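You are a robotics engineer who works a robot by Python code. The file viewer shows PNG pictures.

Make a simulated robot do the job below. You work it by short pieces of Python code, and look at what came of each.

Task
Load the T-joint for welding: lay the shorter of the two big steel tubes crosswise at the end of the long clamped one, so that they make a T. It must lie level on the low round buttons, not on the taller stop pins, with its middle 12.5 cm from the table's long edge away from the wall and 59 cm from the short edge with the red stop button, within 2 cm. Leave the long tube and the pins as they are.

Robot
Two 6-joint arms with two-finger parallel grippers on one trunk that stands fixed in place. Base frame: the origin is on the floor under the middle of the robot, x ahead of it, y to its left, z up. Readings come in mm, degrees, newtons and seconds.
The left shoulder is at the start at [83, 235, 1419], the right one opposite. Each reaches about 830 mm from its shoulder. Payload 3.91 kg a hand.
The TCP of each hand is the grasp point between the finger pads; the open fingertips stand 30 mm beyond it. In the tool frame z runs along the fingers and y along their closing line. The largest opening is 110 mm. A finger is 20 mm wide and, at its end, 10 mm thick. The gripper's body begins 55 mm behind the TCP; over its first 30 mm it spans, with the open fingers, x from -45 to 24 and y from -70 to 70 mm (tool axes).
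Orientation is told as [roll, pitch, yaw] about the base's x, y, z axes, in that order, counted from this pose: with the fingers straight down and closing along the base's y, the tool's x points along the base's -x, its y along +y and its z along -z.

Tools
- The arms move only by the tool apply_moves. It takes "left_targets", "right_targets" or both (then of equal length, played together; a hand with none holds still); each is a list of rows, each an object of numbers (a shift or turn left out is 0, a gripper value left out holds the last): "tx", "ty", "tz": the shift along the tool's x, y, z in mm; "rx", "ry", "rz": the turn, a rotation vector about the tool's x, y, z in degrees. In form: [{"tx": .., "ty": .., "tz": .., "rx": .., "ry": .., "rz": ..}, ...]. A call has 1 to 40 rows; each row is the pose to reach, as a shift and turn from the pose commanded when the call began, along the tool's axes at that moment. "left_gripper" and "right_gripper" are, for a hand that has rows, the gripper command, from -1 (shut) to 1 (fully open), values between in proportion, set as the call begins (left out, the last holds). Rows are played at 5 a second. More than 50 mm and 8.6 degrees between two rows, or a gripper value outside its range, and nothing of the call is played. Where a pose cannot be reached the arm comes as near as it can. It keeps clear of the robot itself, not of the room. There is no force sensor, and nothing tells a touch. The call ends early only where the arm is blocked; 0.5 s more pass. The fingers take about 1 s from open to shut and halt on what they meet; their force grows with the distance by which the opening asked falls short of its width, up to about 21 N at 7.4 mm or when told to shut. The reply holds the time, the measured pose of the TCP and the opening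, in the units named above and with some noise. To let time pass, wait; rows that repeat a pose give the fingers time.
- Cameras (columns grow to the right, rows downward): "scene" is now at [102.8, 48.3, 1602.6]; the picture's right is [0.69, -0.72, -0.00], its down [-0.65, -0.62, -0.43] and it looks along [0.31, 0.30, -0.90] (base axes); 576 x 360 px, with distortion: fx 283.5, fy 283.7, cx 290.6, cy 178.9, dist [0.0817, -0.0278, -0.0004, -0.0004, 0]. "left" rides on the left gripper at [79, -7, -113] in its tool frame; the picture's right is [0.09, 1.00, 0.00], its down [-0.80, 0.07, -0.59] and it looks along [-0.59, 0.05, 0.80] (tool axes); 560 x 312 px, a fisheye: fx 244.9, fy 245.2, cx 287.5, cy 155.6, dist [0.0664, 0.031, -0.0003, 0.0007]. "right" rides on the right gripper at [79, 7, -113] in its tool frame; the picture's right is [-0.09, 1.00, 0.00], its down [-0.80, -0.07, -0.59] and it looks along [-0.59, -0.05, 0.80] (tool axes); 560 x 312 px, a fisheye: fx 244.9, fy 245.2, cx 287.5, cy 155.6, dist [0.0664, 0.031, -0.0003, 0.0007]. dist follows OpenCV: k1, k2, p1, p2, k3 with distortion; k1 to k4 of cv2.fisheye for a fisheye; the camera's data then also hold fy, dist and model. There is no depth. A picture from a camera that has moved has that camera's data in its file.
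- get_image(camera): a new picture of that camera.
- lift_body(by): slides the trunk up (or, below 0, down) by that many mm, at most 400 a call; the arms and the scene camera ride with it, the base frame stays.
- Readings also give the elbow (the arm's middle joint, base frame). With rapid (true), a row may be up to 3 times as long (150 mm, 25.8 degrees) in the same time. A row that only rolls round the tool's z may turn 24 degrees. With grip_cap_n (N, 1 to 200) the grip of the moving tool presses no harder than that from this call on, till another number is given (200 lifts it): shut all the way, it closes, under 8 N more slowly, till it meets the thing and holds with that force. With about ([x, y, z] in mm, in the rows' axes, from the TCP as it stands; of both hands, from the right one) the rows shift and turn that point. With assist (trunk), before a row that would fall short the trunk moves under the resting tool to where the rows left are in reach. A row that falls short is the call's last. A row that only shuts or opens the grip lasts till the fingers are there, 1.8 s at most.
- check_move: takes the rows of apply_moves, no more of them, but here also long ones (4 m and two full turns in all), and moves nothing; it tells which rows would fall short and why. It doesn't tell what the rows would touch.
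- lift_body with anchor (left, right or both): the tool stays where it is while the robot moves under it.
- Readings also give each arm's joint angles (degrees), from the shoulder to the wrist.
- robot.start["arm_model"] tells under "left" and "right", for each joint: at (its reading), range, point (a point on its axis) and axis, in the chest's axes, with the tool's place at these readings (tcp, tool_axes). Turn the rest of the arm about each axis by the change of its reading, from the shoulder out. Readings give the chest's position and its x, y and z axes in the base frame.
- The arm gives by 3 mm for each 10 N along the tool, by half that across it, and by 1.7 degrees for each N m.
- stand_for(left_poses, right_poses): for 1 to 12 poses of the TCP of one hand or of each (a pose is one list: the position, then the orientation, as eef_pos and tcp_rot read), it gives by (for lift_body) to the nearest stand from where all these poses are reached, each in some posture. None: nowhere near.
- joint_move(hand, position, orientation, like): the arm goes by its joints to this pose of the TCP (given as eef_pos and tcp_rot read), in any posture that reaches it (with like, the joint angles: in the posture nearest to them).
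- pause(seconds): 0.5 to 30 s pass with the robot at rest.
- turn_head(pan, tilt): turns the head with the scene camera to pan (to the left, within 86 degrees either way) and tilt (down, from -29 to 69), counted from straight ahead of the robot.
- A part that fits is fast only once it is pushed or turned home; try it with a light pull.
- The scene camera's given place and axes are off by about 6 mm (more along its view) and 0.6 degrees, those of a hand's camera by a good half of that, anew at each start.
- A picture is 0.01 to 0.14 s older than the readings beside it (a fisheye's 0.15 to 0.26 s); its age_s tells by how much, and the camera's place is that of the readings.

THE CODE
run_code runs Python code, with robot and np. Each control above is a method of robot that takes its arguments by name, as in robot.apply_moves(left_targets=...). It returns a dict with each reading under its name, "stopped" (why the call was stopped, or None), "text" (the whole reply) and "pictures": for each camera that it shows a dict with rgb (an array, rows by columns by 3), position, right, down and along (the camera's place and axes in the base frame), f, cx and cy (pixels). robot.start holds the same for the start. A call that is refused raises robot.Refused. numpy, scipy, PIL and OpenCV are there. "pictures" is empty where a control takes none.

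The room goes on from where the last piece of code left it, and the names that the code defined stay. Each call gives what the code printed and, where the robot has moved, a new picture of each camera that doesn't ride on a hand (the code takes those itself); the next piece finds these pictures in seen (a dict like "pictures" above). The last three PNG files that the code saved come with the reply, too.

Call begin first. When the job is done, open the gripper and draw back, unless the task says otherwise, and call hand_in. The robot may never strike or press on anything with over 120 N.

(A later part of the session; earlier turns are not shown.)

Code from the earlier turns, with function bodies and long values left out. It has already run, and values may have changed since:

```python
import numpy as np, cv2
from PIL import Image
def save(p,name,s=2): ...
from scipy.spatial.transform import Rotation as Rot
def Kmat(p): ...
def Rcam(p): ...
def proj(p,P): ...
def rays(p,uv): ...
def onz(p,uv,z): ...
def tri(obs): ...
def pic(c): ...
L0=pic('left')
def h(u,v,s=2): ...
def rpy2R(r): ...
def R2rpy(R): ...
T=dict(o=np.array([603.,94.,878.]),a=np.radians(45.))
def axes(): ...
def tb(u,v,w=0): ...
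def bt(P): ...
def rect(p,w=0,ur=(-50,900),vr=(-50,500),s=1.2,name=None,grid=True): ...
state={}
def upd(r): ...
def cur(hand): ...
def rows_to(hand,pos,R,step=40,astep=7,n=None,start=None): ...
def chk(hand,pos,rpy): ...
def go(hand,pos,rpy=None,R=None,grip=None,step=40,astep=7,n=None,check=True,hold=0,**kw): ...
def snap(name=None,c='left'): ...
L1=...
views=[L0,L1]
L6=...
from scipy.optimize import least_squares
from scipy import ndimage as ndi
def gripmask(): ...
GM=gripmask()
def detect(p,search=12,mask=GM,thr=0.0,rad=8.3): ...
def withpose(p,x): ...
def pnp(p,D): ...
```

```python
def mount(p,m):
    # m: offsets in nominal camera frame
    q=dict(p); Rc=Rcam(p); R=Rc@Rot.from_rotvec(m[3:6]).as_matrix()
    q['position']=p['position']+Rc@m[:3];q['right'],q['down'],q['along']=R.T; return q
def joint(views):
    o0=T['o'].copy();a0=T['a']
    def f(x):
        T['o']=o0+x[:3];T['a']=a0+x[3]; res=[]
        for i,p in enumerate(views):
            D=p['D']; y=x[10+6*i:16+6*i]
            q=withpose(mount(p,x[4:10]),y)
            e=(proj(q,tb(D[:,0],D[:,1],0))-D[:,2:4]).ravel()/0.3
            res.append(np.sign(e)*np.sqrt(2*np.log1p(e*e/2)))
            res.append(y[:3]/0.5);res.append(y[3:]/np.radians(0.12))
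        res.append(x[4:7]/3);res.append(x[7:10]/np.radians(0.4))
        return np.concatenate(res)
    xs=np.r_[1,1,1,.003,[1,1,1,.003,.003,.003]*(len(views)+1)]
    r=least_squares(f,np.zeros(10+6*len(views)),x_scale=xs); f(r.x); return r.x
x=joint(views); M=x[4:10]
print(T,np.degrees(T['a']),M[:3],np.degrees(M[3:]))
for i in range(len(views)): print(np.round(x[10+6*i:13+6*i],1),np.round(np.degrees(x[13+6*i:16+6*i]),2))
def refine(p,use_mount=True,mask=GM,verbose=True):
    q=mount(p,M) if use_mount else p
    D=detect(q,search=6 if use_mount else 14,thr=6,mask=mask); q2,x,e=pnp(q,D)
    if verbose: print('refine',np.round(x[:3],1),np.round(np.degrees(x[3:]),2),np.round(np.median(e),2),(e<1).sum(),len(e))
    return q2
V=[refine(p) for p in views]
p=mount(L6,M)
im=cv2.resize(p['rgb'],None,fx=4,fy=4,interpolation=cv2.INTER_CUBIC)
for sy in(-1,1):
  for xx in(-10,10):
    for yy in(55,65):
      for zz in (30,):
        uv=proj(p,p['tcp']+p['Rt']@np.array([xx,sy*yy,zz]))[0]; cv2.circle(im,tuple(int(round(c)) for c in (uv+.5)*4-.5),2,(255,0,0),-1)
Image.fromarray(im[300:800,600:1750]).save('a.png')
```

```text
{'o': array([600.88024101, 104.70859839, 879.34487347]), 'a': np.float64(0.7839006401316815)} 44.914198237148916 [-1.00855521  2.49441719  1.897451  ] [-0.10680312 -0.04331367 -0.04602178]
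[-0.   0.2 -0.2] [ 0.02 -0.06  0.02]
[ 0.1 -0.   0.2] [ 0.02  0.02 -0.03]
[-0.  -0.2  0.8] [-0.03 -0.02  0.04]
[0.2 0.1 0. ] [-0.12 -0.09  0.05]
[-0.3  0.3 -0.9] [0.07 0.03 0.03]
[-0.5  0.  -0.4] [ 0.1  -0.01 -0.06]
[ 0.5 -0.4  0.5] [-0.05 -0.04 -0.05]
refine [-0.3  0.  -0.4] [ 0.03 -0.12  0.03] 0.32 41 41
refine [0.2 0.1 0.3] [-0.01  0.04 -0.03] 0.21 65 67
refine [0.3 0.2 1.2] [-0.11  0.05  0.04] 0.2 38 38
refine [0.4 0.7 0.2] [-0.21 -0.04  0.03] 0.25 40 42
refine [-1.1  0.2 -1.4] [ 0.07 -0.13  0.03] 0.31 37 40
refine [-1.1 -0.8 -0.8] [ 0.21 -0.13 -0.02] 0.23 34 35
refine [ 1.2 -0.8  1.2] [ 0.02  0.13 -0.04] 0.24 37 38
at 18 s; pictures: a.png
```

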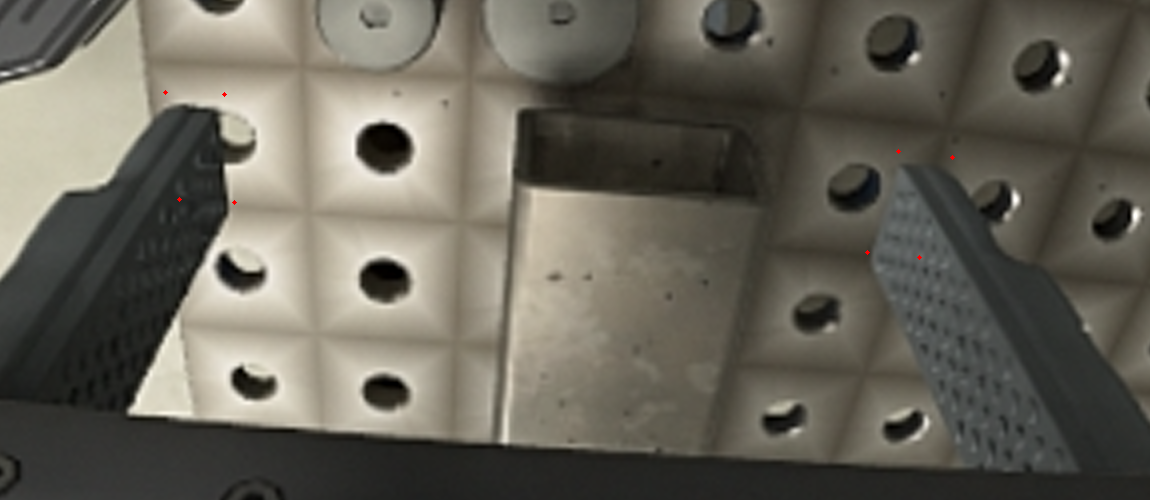

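```python
def crop(p,x0,y0,w,hh,s=6,pts=None,lines=None,ticks=True):
    im=cv2.resize(p['rgb'][y0:y0+hh,x0:x0+w],None,fx=s,fy=s,interpolation=cv2.INTER_CUBIC)
    im=(255*(im/255.)**0.8).astype(np.uint8)
    f=lambda uv:tuple(int(round(c*16)) for c in (uv-[x0,y0]+.5)*s-.5)
    if ticks:
        for x in range((x0+9)//10*10,x0+w,10):
            X=int((x-x0+.5)*s);cv2.line(im,(X,0),(X,6),(255,255,0),1);cv2.putText(im,str(x),(X-10,17),0,0.33,(255,255,0),1)
        for y in range((y0+9)//10*10,y0+hh,10):
            Y=int((y-y0+.5)*s);cv2.line(im,(0,Y),(6,Y),(255,255,0),1);cv2.putText(im,str(y),(8,Y+4),0,0.33,(255,255,0),1)
    for L in (lines or []):
        uv=proj(p,L)
        for a,b in zip(uv[:-1],uv[1:]):
            if np.all(np.isfinite(a+b)) and np.abs(a).max()<3000 and np.abs(b).max()<3000: cv2.line(im,f(a),f(b),(255,0,0),1,cv2.LINE_AA,4)
    return im
def sheet(ims,name,cols=2):
    H=max(i.shape[0] for i in ims);W=max(i.shape[1] for i in ims);rows=(len(ims)+cols-1)//cols
    S=np.zeros((H*rows,W*cols,3),np.uint8)
    for k,i in enumerate(ims): S[k//cols*H:k//cols*H+i.shape[0],k%cols*W:k%cols*W+i.shape[1]]=i
    Image.fromarray(S).save(name)
sheet([crop(V[1],140,20,100,80),crop(V[6],260,60,100,80),crop(V[3],260,90,100,90),crop(V[3],5,80,100,90)],'a.png')
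sheet([crop(V[1],270,55,100,80),crop(V[2],230,120,100,80),crop(V[0],280,20,100,80),crop(V[2],100,95,100,80)],'b.png')
pts={'button425':[(1,h(413,76)),(3,h(625,234)),(0,h(665,61)),(6,h(580,156))],
'button725':[(1,h(862,128)),(3,h(991,277))],
'pin425':[(2,h(301,210)),(3,h(638,166)),(6,h(487,158))],
'pin525':[(2,h(469,218)),(3,h(805,188)),(1,h(580,6))],
'pin625':[(2,h(651,233)),(3,h(934,210)),(1,h(752,27))],
'pin725':[(2,h(814,250)),(3,h(1029,231)),(1,h(895,61))]}
for k,o in pts.items():
    X,e=tri([(V[i],uv) for i,uv in o]);print(k,np.round(bt(X),1),e)
```

```text
button425 [425.2 125.7   8. ] [array([-0.4, -0.3]), array([-0.3,  0. ]), array([ 0.3, -0.4]), array([ 0.5, -0.1])]
button725 [727.2 125.3   6.3] [array([ 0.1, -0.1]), array([-0.1,  0.1])]
pin425 [424.7  75.5  22. ] [array([-0.3,  0. ]), array([ 0.2, -0.3]), array([ 0.3, -0. ])]
pin525 [525.9  76.9  20.5] [array([0.8, 0.6]), array([-0.6,  0.5]), array([-0.2, -1.2])]
pin625 [625.9  75.9  20.7] [array([ 0.4, -0.4]), array([0.2, 0.5]), array([-0.6, -0.1])]
pin725 [727.8  76.7  17.5] [array([-0.1, -0.5]), array([ 0.8, -0.1]), array([-0.7,  0.7])]
at 18 s; pictures: a.png, b.png
```

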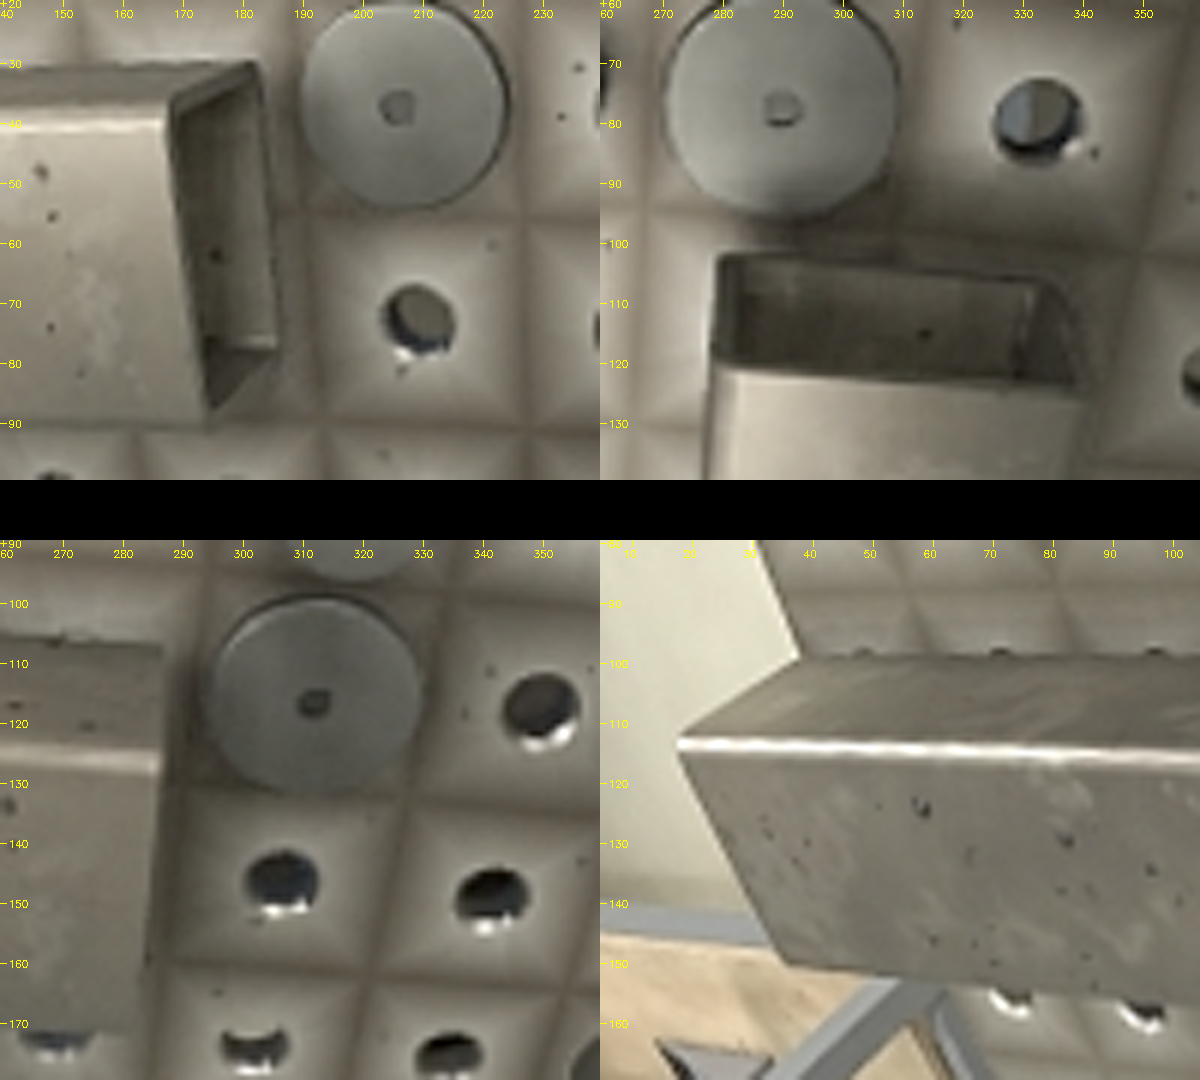

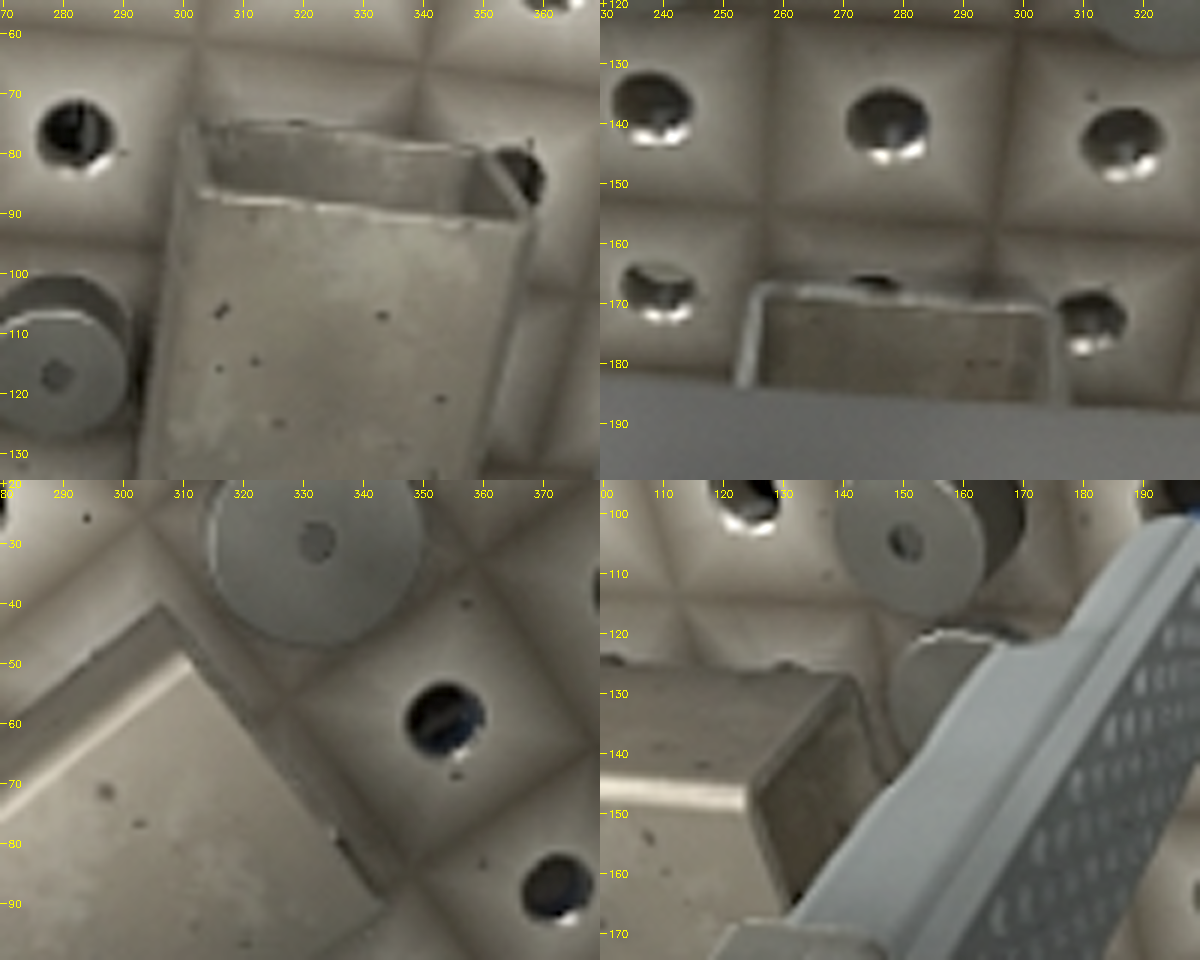

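```python
pts={'short near top L':[(1,(167.3,39)),(6,(278,120.5)),(3,(286,127)),(0,(310.5,48.5)),(2,(124,147))],
'short far top L':[(1,(173.5,90.5)),(6,(340.5,126)),(3,(283,172)),(0,(344.5,90))],
'short near bot L':[(1,(182.5,29.5)),(6,(279,101.5)),(3,(287,107)),(0,(306,39.5)),(2,(141.5,126.5))],
'short far bot L':[(1,(186,78)),(6,(335,105.5))],
'long bot R':[(1,(302,74)),(2,(255,166))],
'long bot L':[(1,(351,79)),(2,(306,171))]}
for k,o in pts.items():
    X,e=tri([(V[i],np.array(uv)) for i,uv in o]);print(k,np.round(bt(X),1),e)
for z in(45,50,55): print(z,np.round(bt(onz(V[3],[(17.5,113.3),(36,150.5)],T['o'][2]+z)),1),np.round(bt(onz(V[1],[(301,87.5),(359,92.5)],T['o'][2]+z+7)),1))
print(np.round(bt(onz(V[3],[(37.5,99)],T['o'][2])),1))
print('table corner',np.round(bt(onz(V[3],[h(25,46)],T['o'][2])),1),np.round(bt(onz(V[0],[h(198,294)],T['o'][2])),1))
print('pin edges',np.round(bt(onz(V[6],[h(458,157),h(518,158)],T['o'][2]+21)),1),'btn',np.round(bt(onz(V[6],[h(541,156),h(620,156)],T['o'][2]+7)),1))
```

```text
short near top L [392.8 117.9  50.9] [array([-0.3, -1.5]), array([ 2.1, -0.1]), array([ 0.5, -0.7]), array([-0. , -0.2]), array([-0.6,  0.5])]
short far top L [394.2 180.9  53.1] [array([-0. , -0.5]), array([-0.3, -0.5]), array([0.1, 0.3]), array([-0.1,  0.7])]
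short near bot L [393.1 116.1   4.6] [array([-0. , -0.1]), array([0.6, 0.1]), array([ 0. , -0.6]), array([ 0.7, -0.2]), array([-0.5, -0.1])]
short far bot L [387.5 187.2  -9.6] [array([ 0.7, -0.2]), array([0.1, 0.8])]
long bot R [549.3 165.4   8.3] [array([-1. , -0.5]), array([1. , 0.5])]
long bot L [616.1 164.1  11.5] [array([0.1, 0.1]), array([-0.1, -0.1])]
45 [[ -0.5 120.8  45. ]
 [ -1.1 187.6  45. ]] [[547.7 168.7  52. ]
 [617.1 166.8  52. ]]
50 [[  7.7 118.   50. ]
 [  7.1 183.4  50. ]] [[547.2 166.8  57. ]
 [615.4 165.   57. ]]
55 [[ 15.8 115.1  55. ]
 [ 15.3 179.1  55. ]] [[546.8 164.9  62. ]
 [613.6 163.1  62. ]]
[[ -3.8 119.5   0. ]]
table corner [[-0.6  0.8  0. ]] [[2.5 1.2 0. ]]
pin edges [[424.   59.1  21. ]
 [425.4  91.7  21. ]] btn [[422.7 103.4   7. ]
 [426.9 147.6   7. ]]
at 18 s; pictures: none, as the robot has not moved
```

```python
def prof(W,H,r=5):
    P=[]
    for cx,cy,a0 in[(W/2-r,H-r,0),(-W/2+r,H-r,90),(-W/2+r,r,180),(W/2-r,r,270)]:
        for a in np.radians(np.linspace(a0,a0+90,5)):P.append((cx+r*np.cos(a),cy+r*np.sin(a)))
    P.append(P[0]);P=np.array(P)
    t=np.linspace(0,len(P)-1,(len(P)-1)*4+1)
    return np.stack([np.interp(t,np.arange(len(P)),P[:,k]) for k in(0,1)],1)
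def tube_lines(c,L,W,H,ang=0,w0=0,edges=True):
    a=np.radians(ang);e=np.array([np.cos(a),np.sin(a)]);n=np.array([-e[1],e[0]]);P=prof(W,H);out=[]
    for s in(-1,1):
        q=np.array(c)+s*L/2*e+P[:,:1]*n; out.append(tb(q[:,0],q[:,1],w0+P[:,1]))
    if edges:
      for y,z in[(W/2-1.5,H-1.5),(-W/2+1.5,H-1.5),(W/2-1.5,1.5),(-W/2+1.5,1.5)]:
        q=np.array(c)+np.linspace(-L/2,L/2,30)[:,None]*e+y*n; out.append(tb(q[:,0],q[:,1],w0+z))
    return out
LS=tube_lines((201.5,149.5),384,66,52,ang=-0.1)
LL=tube_lines((581.5,165+300),600,66,52,ang=90,w0=7)
sheet([crop(V[1],140,20,100,80,lines=LS),crop(V[6],260,70,100,80,lines=LS),crop(V[3],230,95,100,90,lines=LS),crop(V[3],5,80,100,90,lines=LS)],'a.png')
sheet([crop(V[1],270,55,100,80,lines=LL),crop(V[2],230,120,100,80,lines=LL),crop(V[5],250,0,110,90,lines=LS),crop(V[5],245,100,110,90,lines=LS)],'b.png')
```

```text
at 18 s; pictures: a.png, b.png
```

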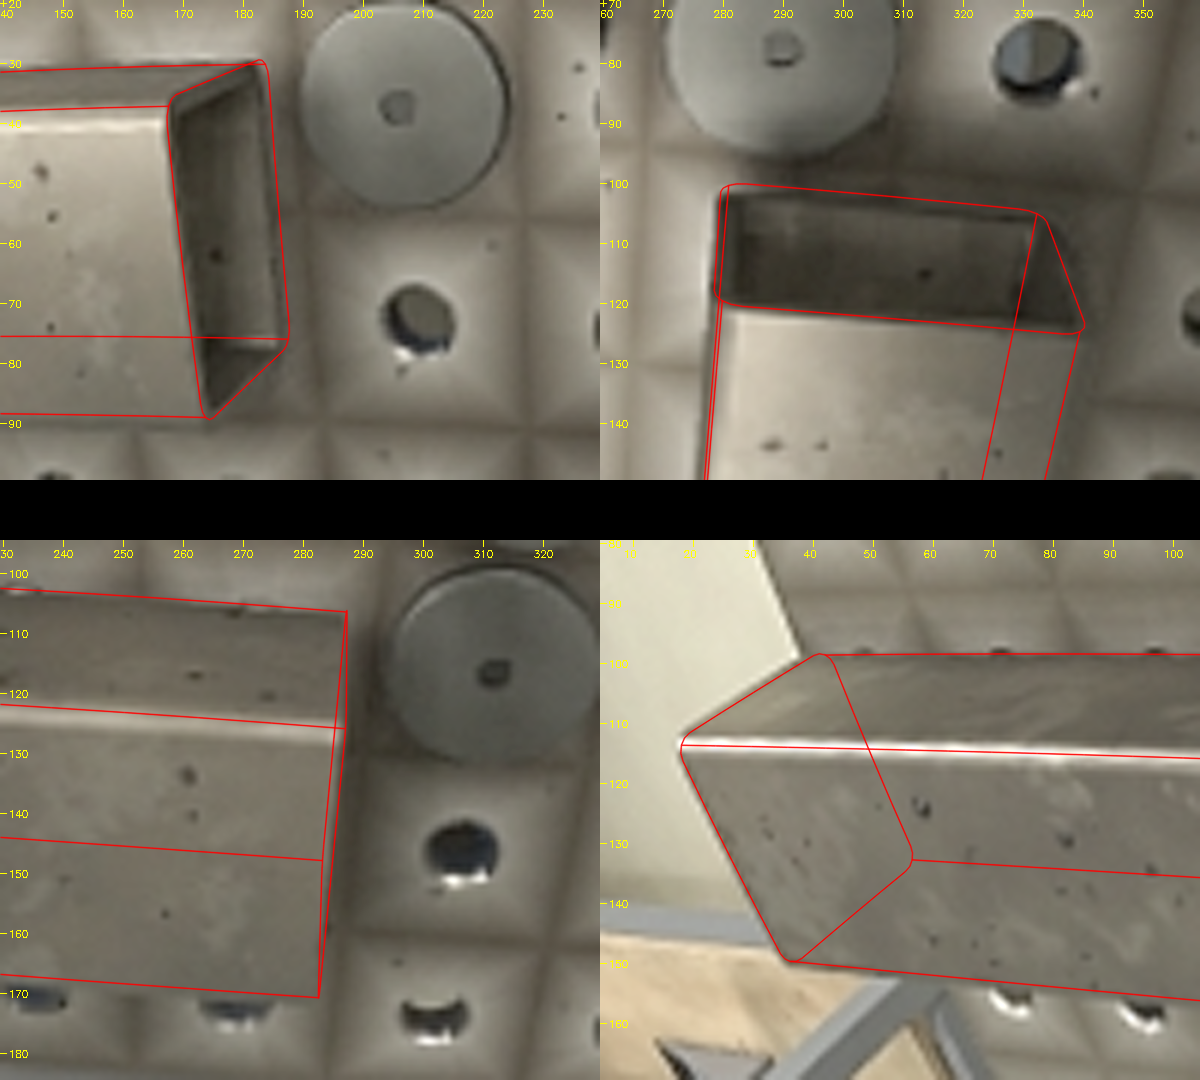

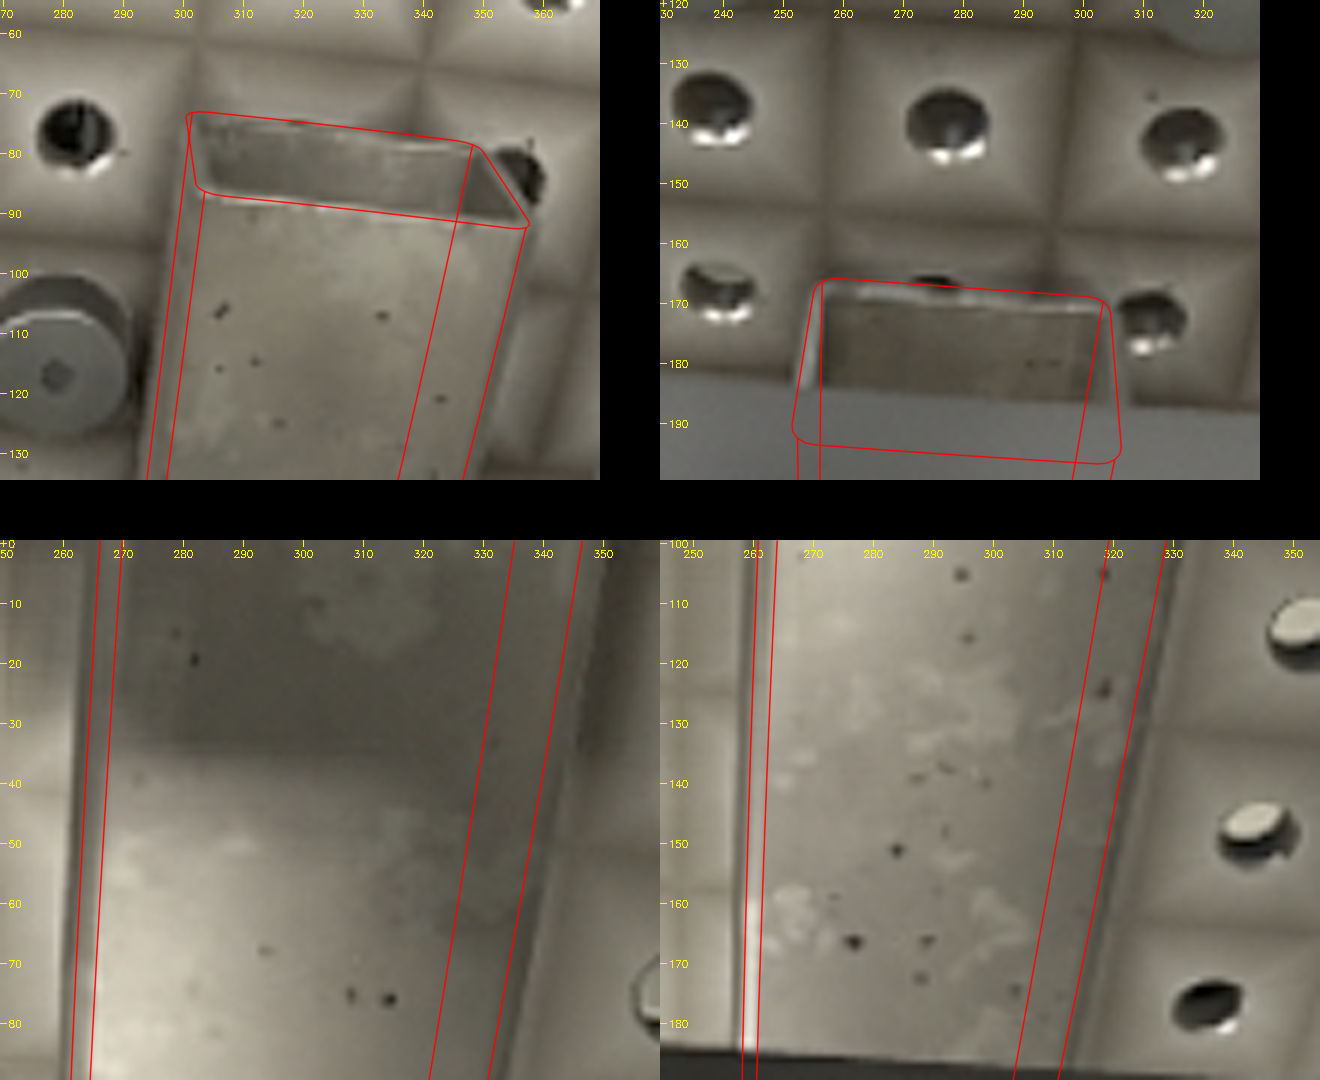

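```python
upd(robot.pause(seconds=0.5))
print(bt(cur('right')[0]))
if go('right',tb(-190,30,250),[0,0,45]):
    Rr=snap('r1.png','right')
r=upd(robot.turn_head(pan=40,tilt=48))
S3=pic('scene');save(S3,'s3.png')
```

```text
[-10.28546591  -8.24986414 336.15512653]
NOT MOVED right hand would fall short: row 4, 5, 6, 7 (row 4: the arm is stretched; short by 17.0 mm and 4.0 degrees; no clear posture reaches the last pose from here; with assist the robot looks for a place from which the rows are in reach)
at 20 s; pictures: scene, s3.png
```

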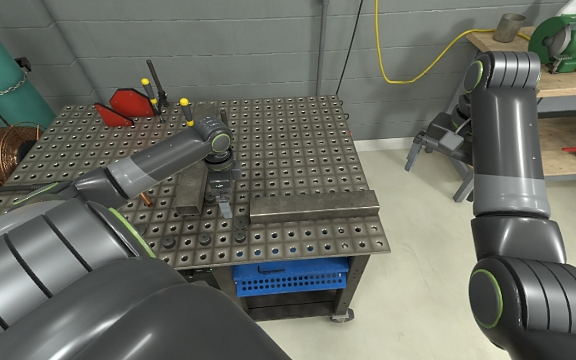

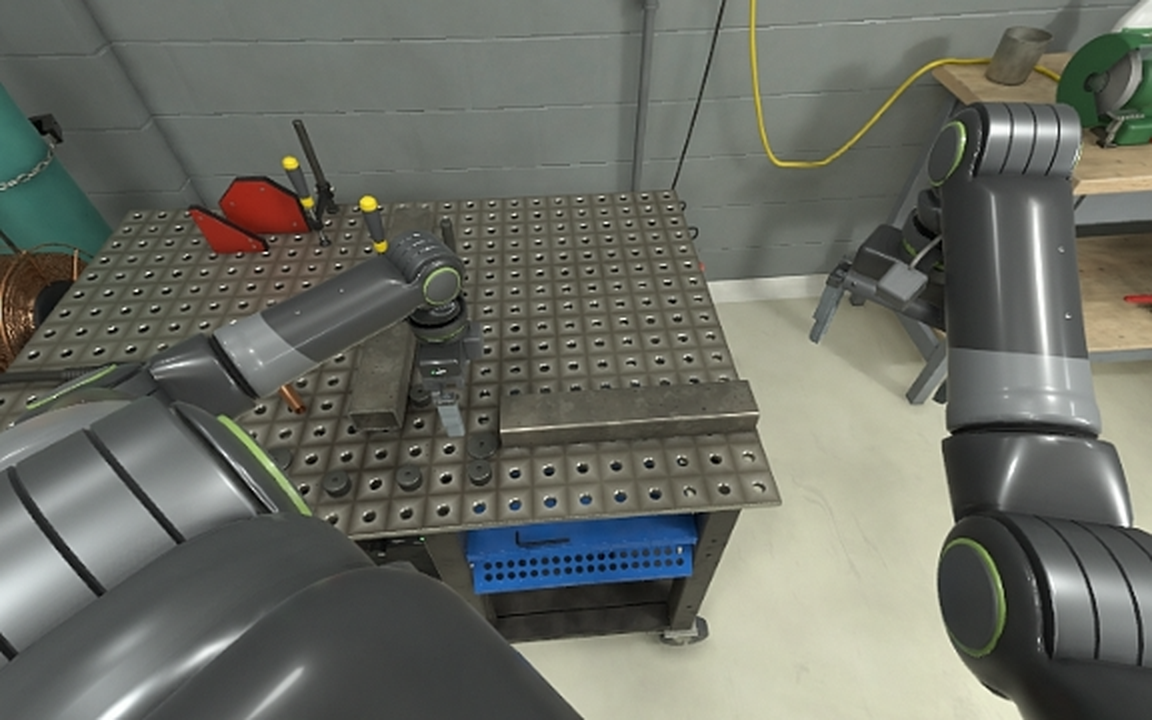

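```python
for pos,rpy in [(tb(-200,-60,260),[0,-15,45]),(tb(-180,-100,260),[0,-15,45]),(tb(-170,-120,260),[0,0,45])]:
    print(pos,chk('right',pos,rpy))
    if go('right',pos,rpy):
        Rr=snap('r1.png','right');break
```

```text
[ 699.59976318  -79.28720575 1139.34487347] every row is in reach
stopped None tcp(tab) [-200.8  -62.8  258. ] rot [-0.1, -15.1, 45.0] w 110.1 J [56.6, -0.7, 0.0, 56.2, 13.7, -97.0, -28.5] elb [390.3, -187.0, 1238.9]
at 22 s; pictures: scene, r1.png
```

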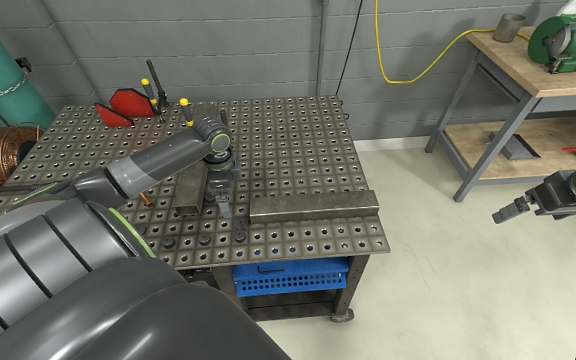

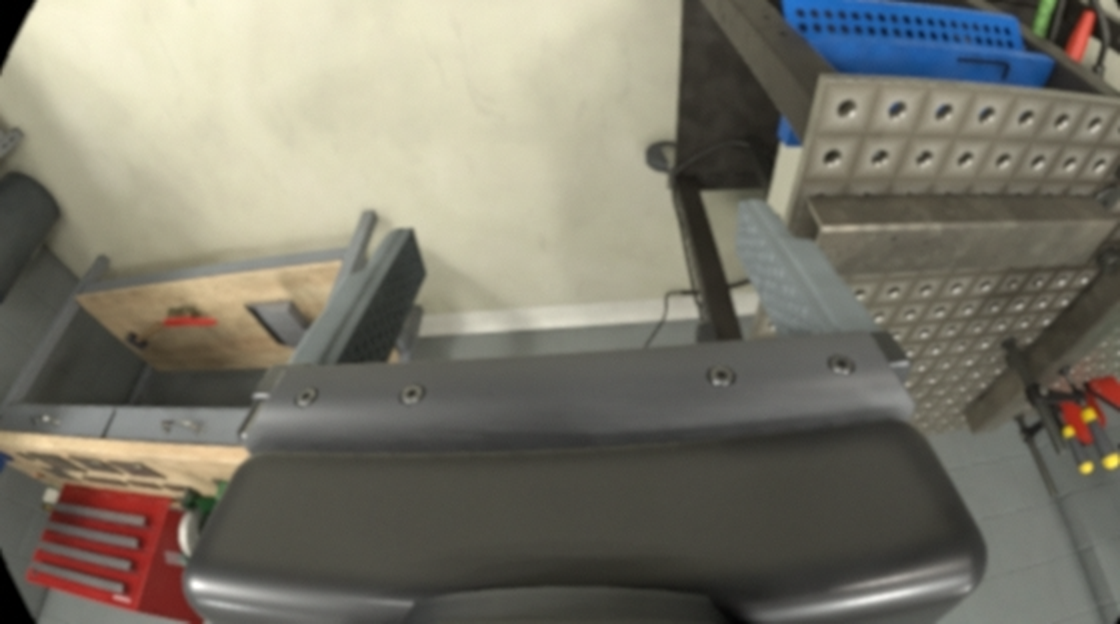

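```python
if go('right',tb(-200,-20,200),[0,-45,55]):
    Rr=snap('r1.png','right')
```

```text
stopped None tcp(tab) [-199.2  -19.4  201. ] rot [-0.1, -45.1, 55.1] w 110.1 J [47.9, 1.5, 0.0, 51.5, 38.6, -65.8, -49.8] elb [360.6, -212.7, 1198.0]
at 24 s; pictures: scene, r1.png
```

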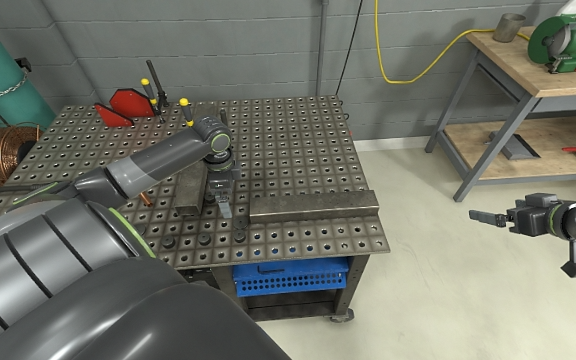

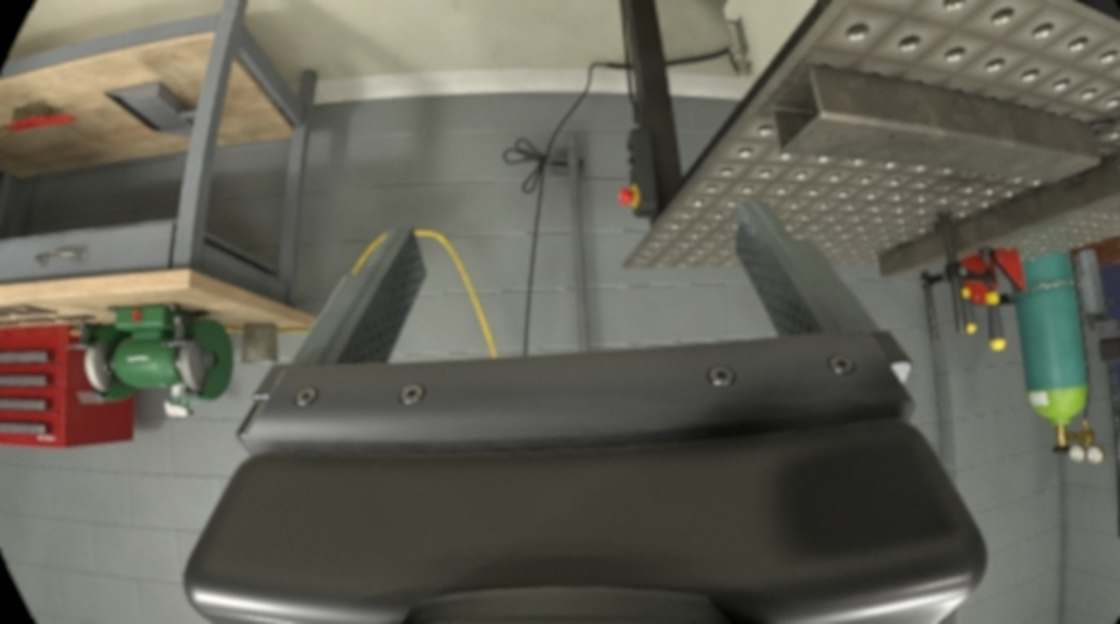

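```python
YAW=np.degrees(T['a'])-90
def fine(pos,rpy,tol=0.7,it=3):
    for i in range(it):
        ps=[];rs=[]
        for k in range(3):
            r=upd(robot.get_image(camera='left')) if False else upd(robot.pause(seconds=0.5))
            ps.append(r['left_eef_pos']);rs.append(r['left_tcp_rot'])
        state['left_eef_pos']=np.mean(ps,0);state['left_tcp_rot']=np.mean(rs,0)
        e=np.array(pos)-state['left_eef_pos'];er=np.array(rpy)-state['left_tcp_rot']
        if np.abs(e).max()<tol and np.abs(er).max()<0.15: break
        go('left',pos,rpy,n=2,check=False)
    print('at',np.round(bt(cur('left')[0]),1),np.round(state['left_tcp_rot'],2))
if go('left',tb(200.3,150,110),[0,0,YAW],step=30):
    fine(tb(200.3,150,110),[0,0,YAW])
    L7=snap('l7.png');q=refine(L7)
    LS=tube_lines((200.3,150),384.5,68,52,ang=-0.1)
    sheet([crop(q,190,0,200,190,s=5,lines=LS)],'a.png',1)
```

```text
stopped None tcp(tab) [203.3 149.8 109.4] rot [0.1, 0.1, -44.9] w 109.9 J [28.1, 21.2, 0.0, 72.9, 20.6, -101.0, -44.1] elb [271.9, 346.3, 1143.7]
stopped None tcp(tab) [200.2 150.  111.4] rot [0.1, -0.3, -45.2] w 109.9 J [28.4, 21.3, 0.0, 72.6, 21.1, -100.9, -44.5] elb [269.2, 350.0, 1143.1]
stopped None tcp(tab) [199.9 149.6 111. ] rot [-0.1, 0.1, -45.1] w 109.9 J [28.6, 21.1, 0.0, 72.4, 20.5, -101.1, -44.5] elb [273.8, 350.6, 1144.0]
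at [199.7 150.2 110.1] [ -0.1   0.1 -45.1]
refine [ 0.4 -0.9  0.8] [ 0.17 -0.03  0.1 ] 0.3 25 27
at 33 s; pictures: scene, l7.png, a.png
```

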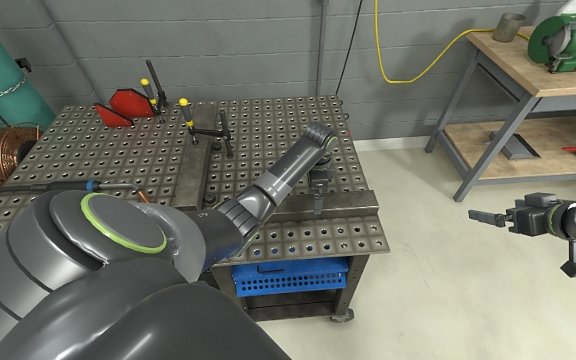

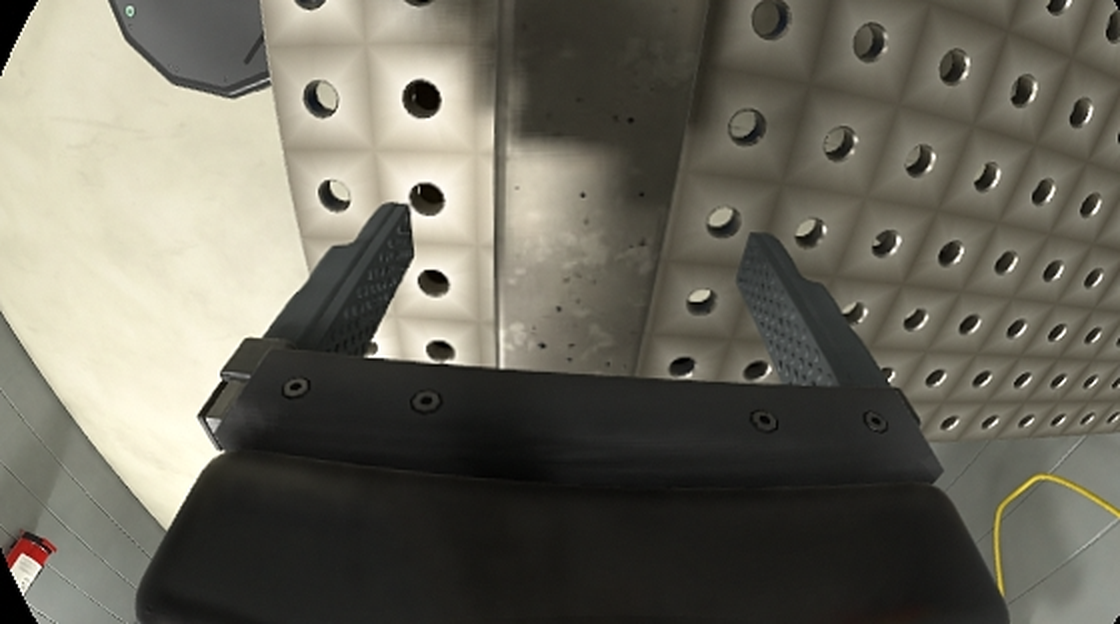

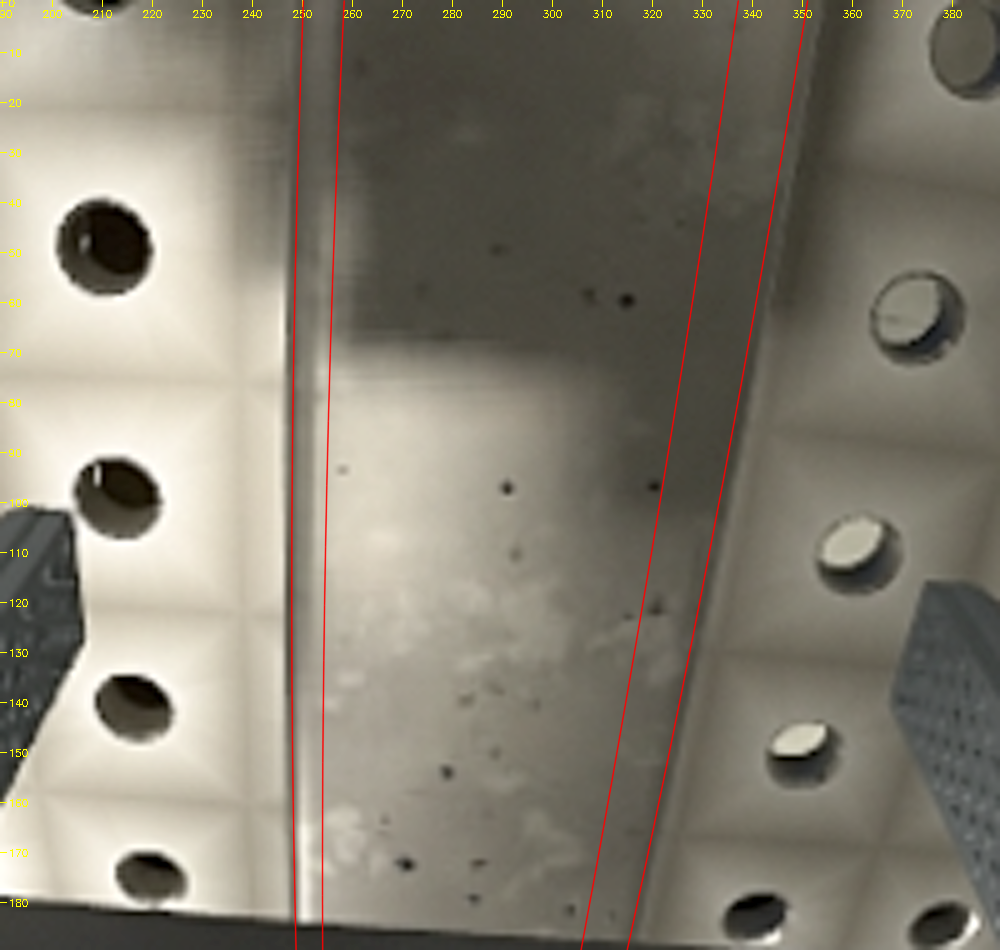

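```python
go('left',tb(200.3,150,49),[0,0,YAW],step=15,grip=0.8)
fine(tb(200.3,150,49),[0,0,YAW])
Z=[dict(tx=0,ty=0,tz=0,rx=0,ry=0,rz=0)]
r=upd(robot.apply_moves(left_targets=Z*8,left_gripper=-1)); print(r['left_gripper_width'],bt(cur('left')[0]),r['left_tcp_rot'])
L8=snap('l8.png')
```

```text
stopped None tcp(tab) [201.2 148.4  49.4] rot [-0.2, 0.1, -45.2] w 99.1 J [28.2, 18.7, 0.0, 61.7, 18.1, -90.5, -47.3] elb [271.7, 332.5, 1138.2]
stopped None tcp(tab) [200.  150.4  49.4] rot [0.1, -0.3, -45.3] w 99.1 J [28.1, 18.9, 0.0, 61.6, 18.4, -89.7, -47.4] elb [267.5, 336.9, 1138.9]
stopped None tcp(tab) [201.  149.5  48.3] rot [0.2, 0.2, -44.7] w 99.1 J [28.1, 18.7, 0.0, 61.7, 17.9, -90.0, -46.8] elb [270.3, 332.7, 1137.8]
stopped None tcp(tab) [198.5 150.5  50.9] rot [0.0, 0.1, -45.4] w 99.1 J [28.3, 18.6, 0.0, 61.7, 17.9, -90.4, -47.2] elb [270.7, 336.3, 1137.6]
at [198.5 150.5  50.9] [  0.    0.1 -45.4]
70.0 [199.04519403 151.31368059  49.95512653] [-0.1, -0.2, -45.3]
at 44 s; pictures: scene, l8.png
```

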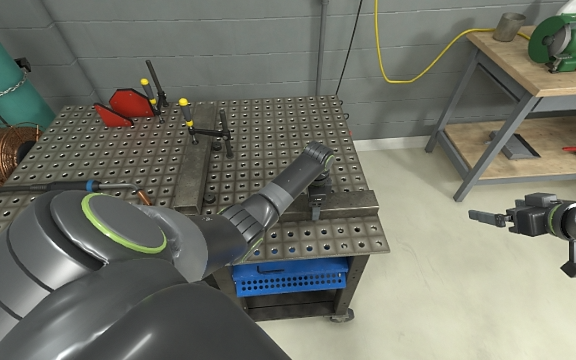

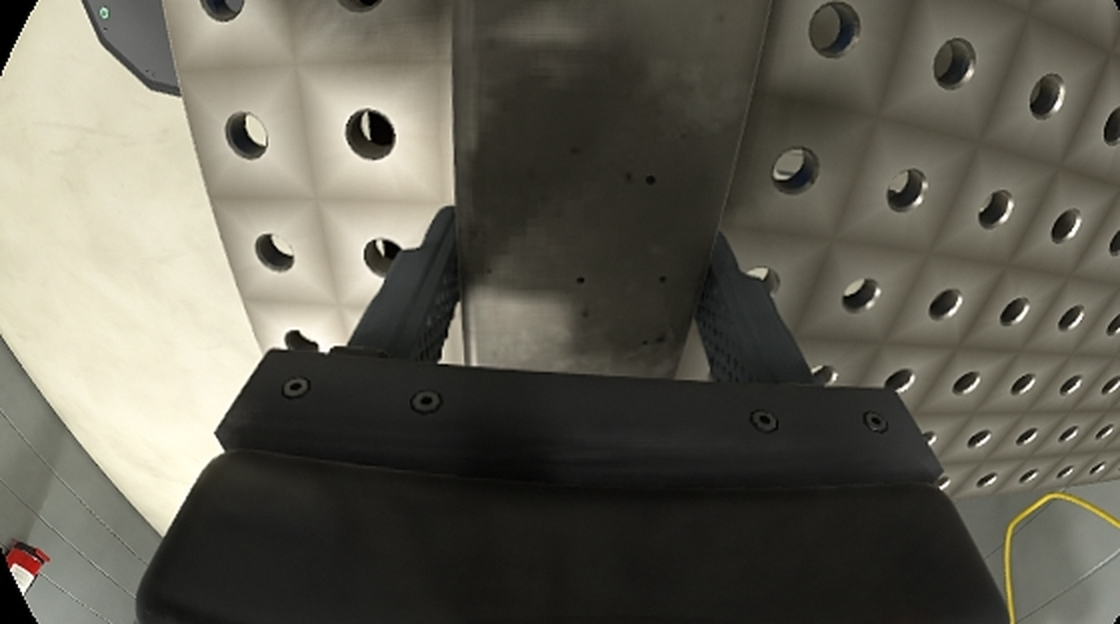

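```python
S4=pic('scene')
def rel(du=0,dv=0,dw=0,n=None,step=10,rot=(0,0,0),grip=None,hold=0,**kw):
    # shift in table axes from the commanded pose; rot: rotation vector about table axes (u,v,w directions), degrees
    U,Vv=axes(); R=cur('left')[1]
    d=R.T@(du*U+dv*Vv+np.array([0,0,dw])); rv=R.T@(rot[0]*U+rot[1]*Vv+np.array([0,0,rot[2]]))
    if n is None: n=int(max(1,np.ceil(np.linalg.norm(d)/step)))
    rows=[dict(zip(['tx','ty','tz','rx','ry','rz'],[float(x) for x in np.r_[d,rv]*(i+1)/n])) for i in range(n)]
    rows+=[rows[-1]]*hold
    t=robot.check_move(left_targets=rows)['text']
    if 'every row is in reach' not in t: print('NOT MOVED',t); return None
    a=dict(left_targets=rows)
    if grip is not None:a['left_gripper']=grip
    r=upd(robot.apply_moves(**a,**kw))
    print('stopped',r['stopped'],'tcp(tab)',np.round(bt(np.array(r['left_eef_pos'])),1),'rot',r['left_tcp_rot'],'w',r['left_gripper_width'],'J',r['left_joint angles'])
    return r
rel(dw=22,step=3)
L9=snap('l9.png');S5=pic('scene')
sheet([crop(S4,230,150,170,100,s=6),crop(S5,230,150,170,100,s=6)],'a.png',1)
```

```text
stopped None tcp(tab) [200.5 150.1  74.2] rot [-0.3, -0.2, -45.2] w 69.6 J [27.9, 19.6, 0.0, 67.1, 19.3, -95.0, -46.0]
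at 48 s; pictures: scene, l9.png, a.png
```

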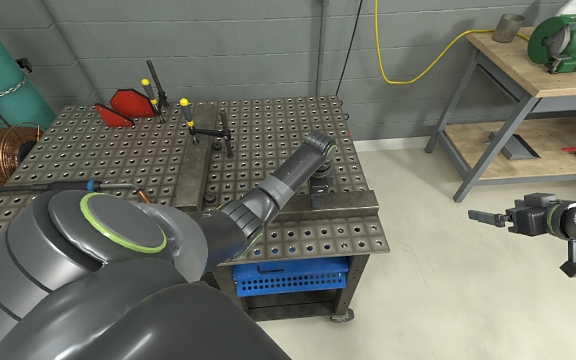

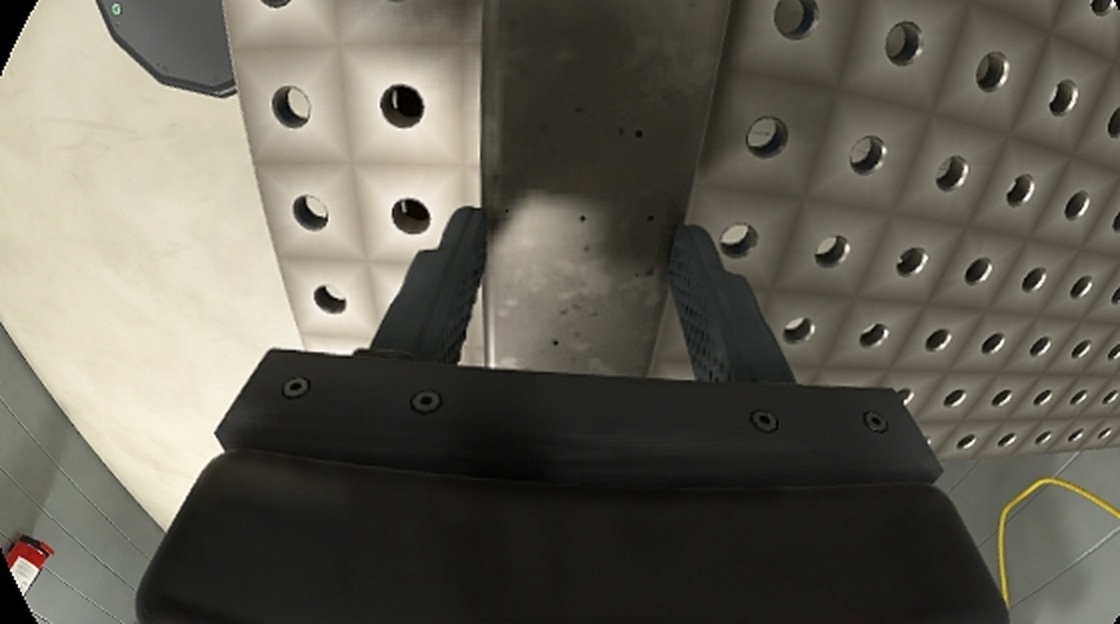

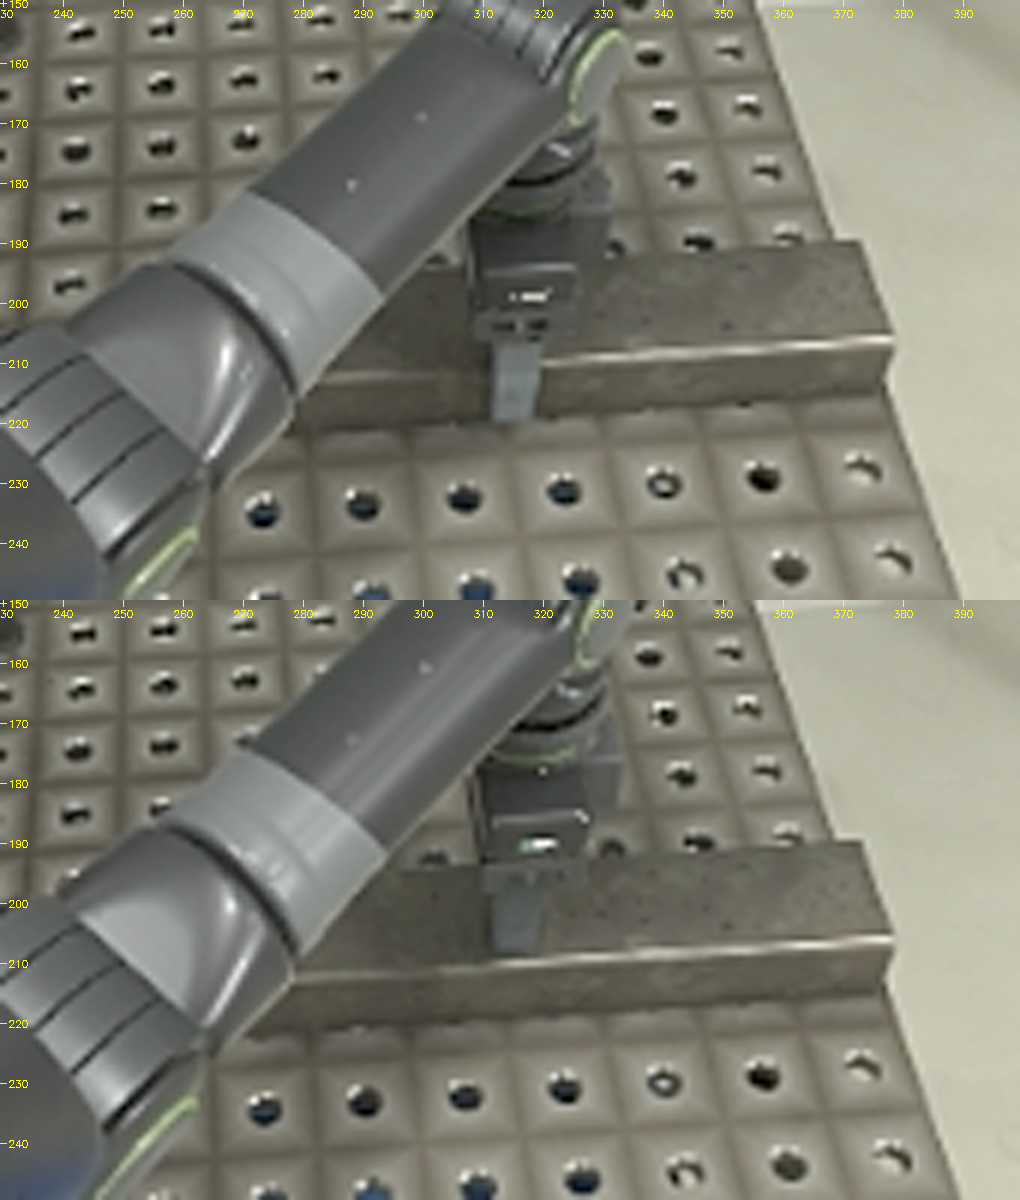

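```python
r=upd(robot.pause(seconds=0.5));print(r['text'])
print(L8['tcp'],L9['tcp'],bt(L8['tcp']),bt(L9['tcp']))
L10=snap()
q8=refine(L8);q9=refine(L9);q10=refine(L10)
LS=tube_lines((200.3,150),384.5,70,52,ang=-0.1)
sheet([crop(q8,170,60,240,140,s=4,lines=LS),crop(q10,170,60,240,140,s=4,lines=LS)],'a.png',1)
Rr=snap('r1.png','right')
```

```text
clock: 48.2
left_eef_pos: [567.1, 348.1, 960.1]
left_tcp_rot: [0.0, 0.0, -45.4]
left_gripper_width: 0.0
left_joint angles: [28.7, 19.6, 0.0, 66.4, 19.1, -95.4, -46.2]
left_elbow: [272.5, 338.4, 1142.3]
right_eef_pos: [727.3, -51.5, 1082.0]
right_tcp_rot: [-0.2, -45.1, 55.0]
right_gripper_width: 110.1
right_joint angles: [48.2, 1.5, 0.0, 50.9, 38.6, -65.6, -49.9]
right_elbow: [360.4, -210.2, 1196.8]
trunk travel left (down, up): [-914.0, 26.0]
chest position: [3.6, -0.2, 1419.4]
chest axes: [[1.0, -0.0001, -0.0026], [0.0001, 1.0, 0.0005], [0.0026, -0.0005, 1.0]]
head pan, tilt: [40.0, 48.1]
[567.5 352.5 929.3] [565.6 352.7 953.5] [199.04519403 151.31368059  49.95512653] [200.52831647 150.1093767   74.15512653]
refine [-1.4 -1.1 -1.2] [ 0.22 -0.06  0.12] 0.38 12 13
refine [0.4 0.7 3.5] [-0.27  0.26  0.05] 0.17 15 17
refine [ 0.1 -0.1 -0.7] [-0.07  0.07  0.01] 0.28 17 18
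at 49 s; pictures: scene, a.png, r1.png
```

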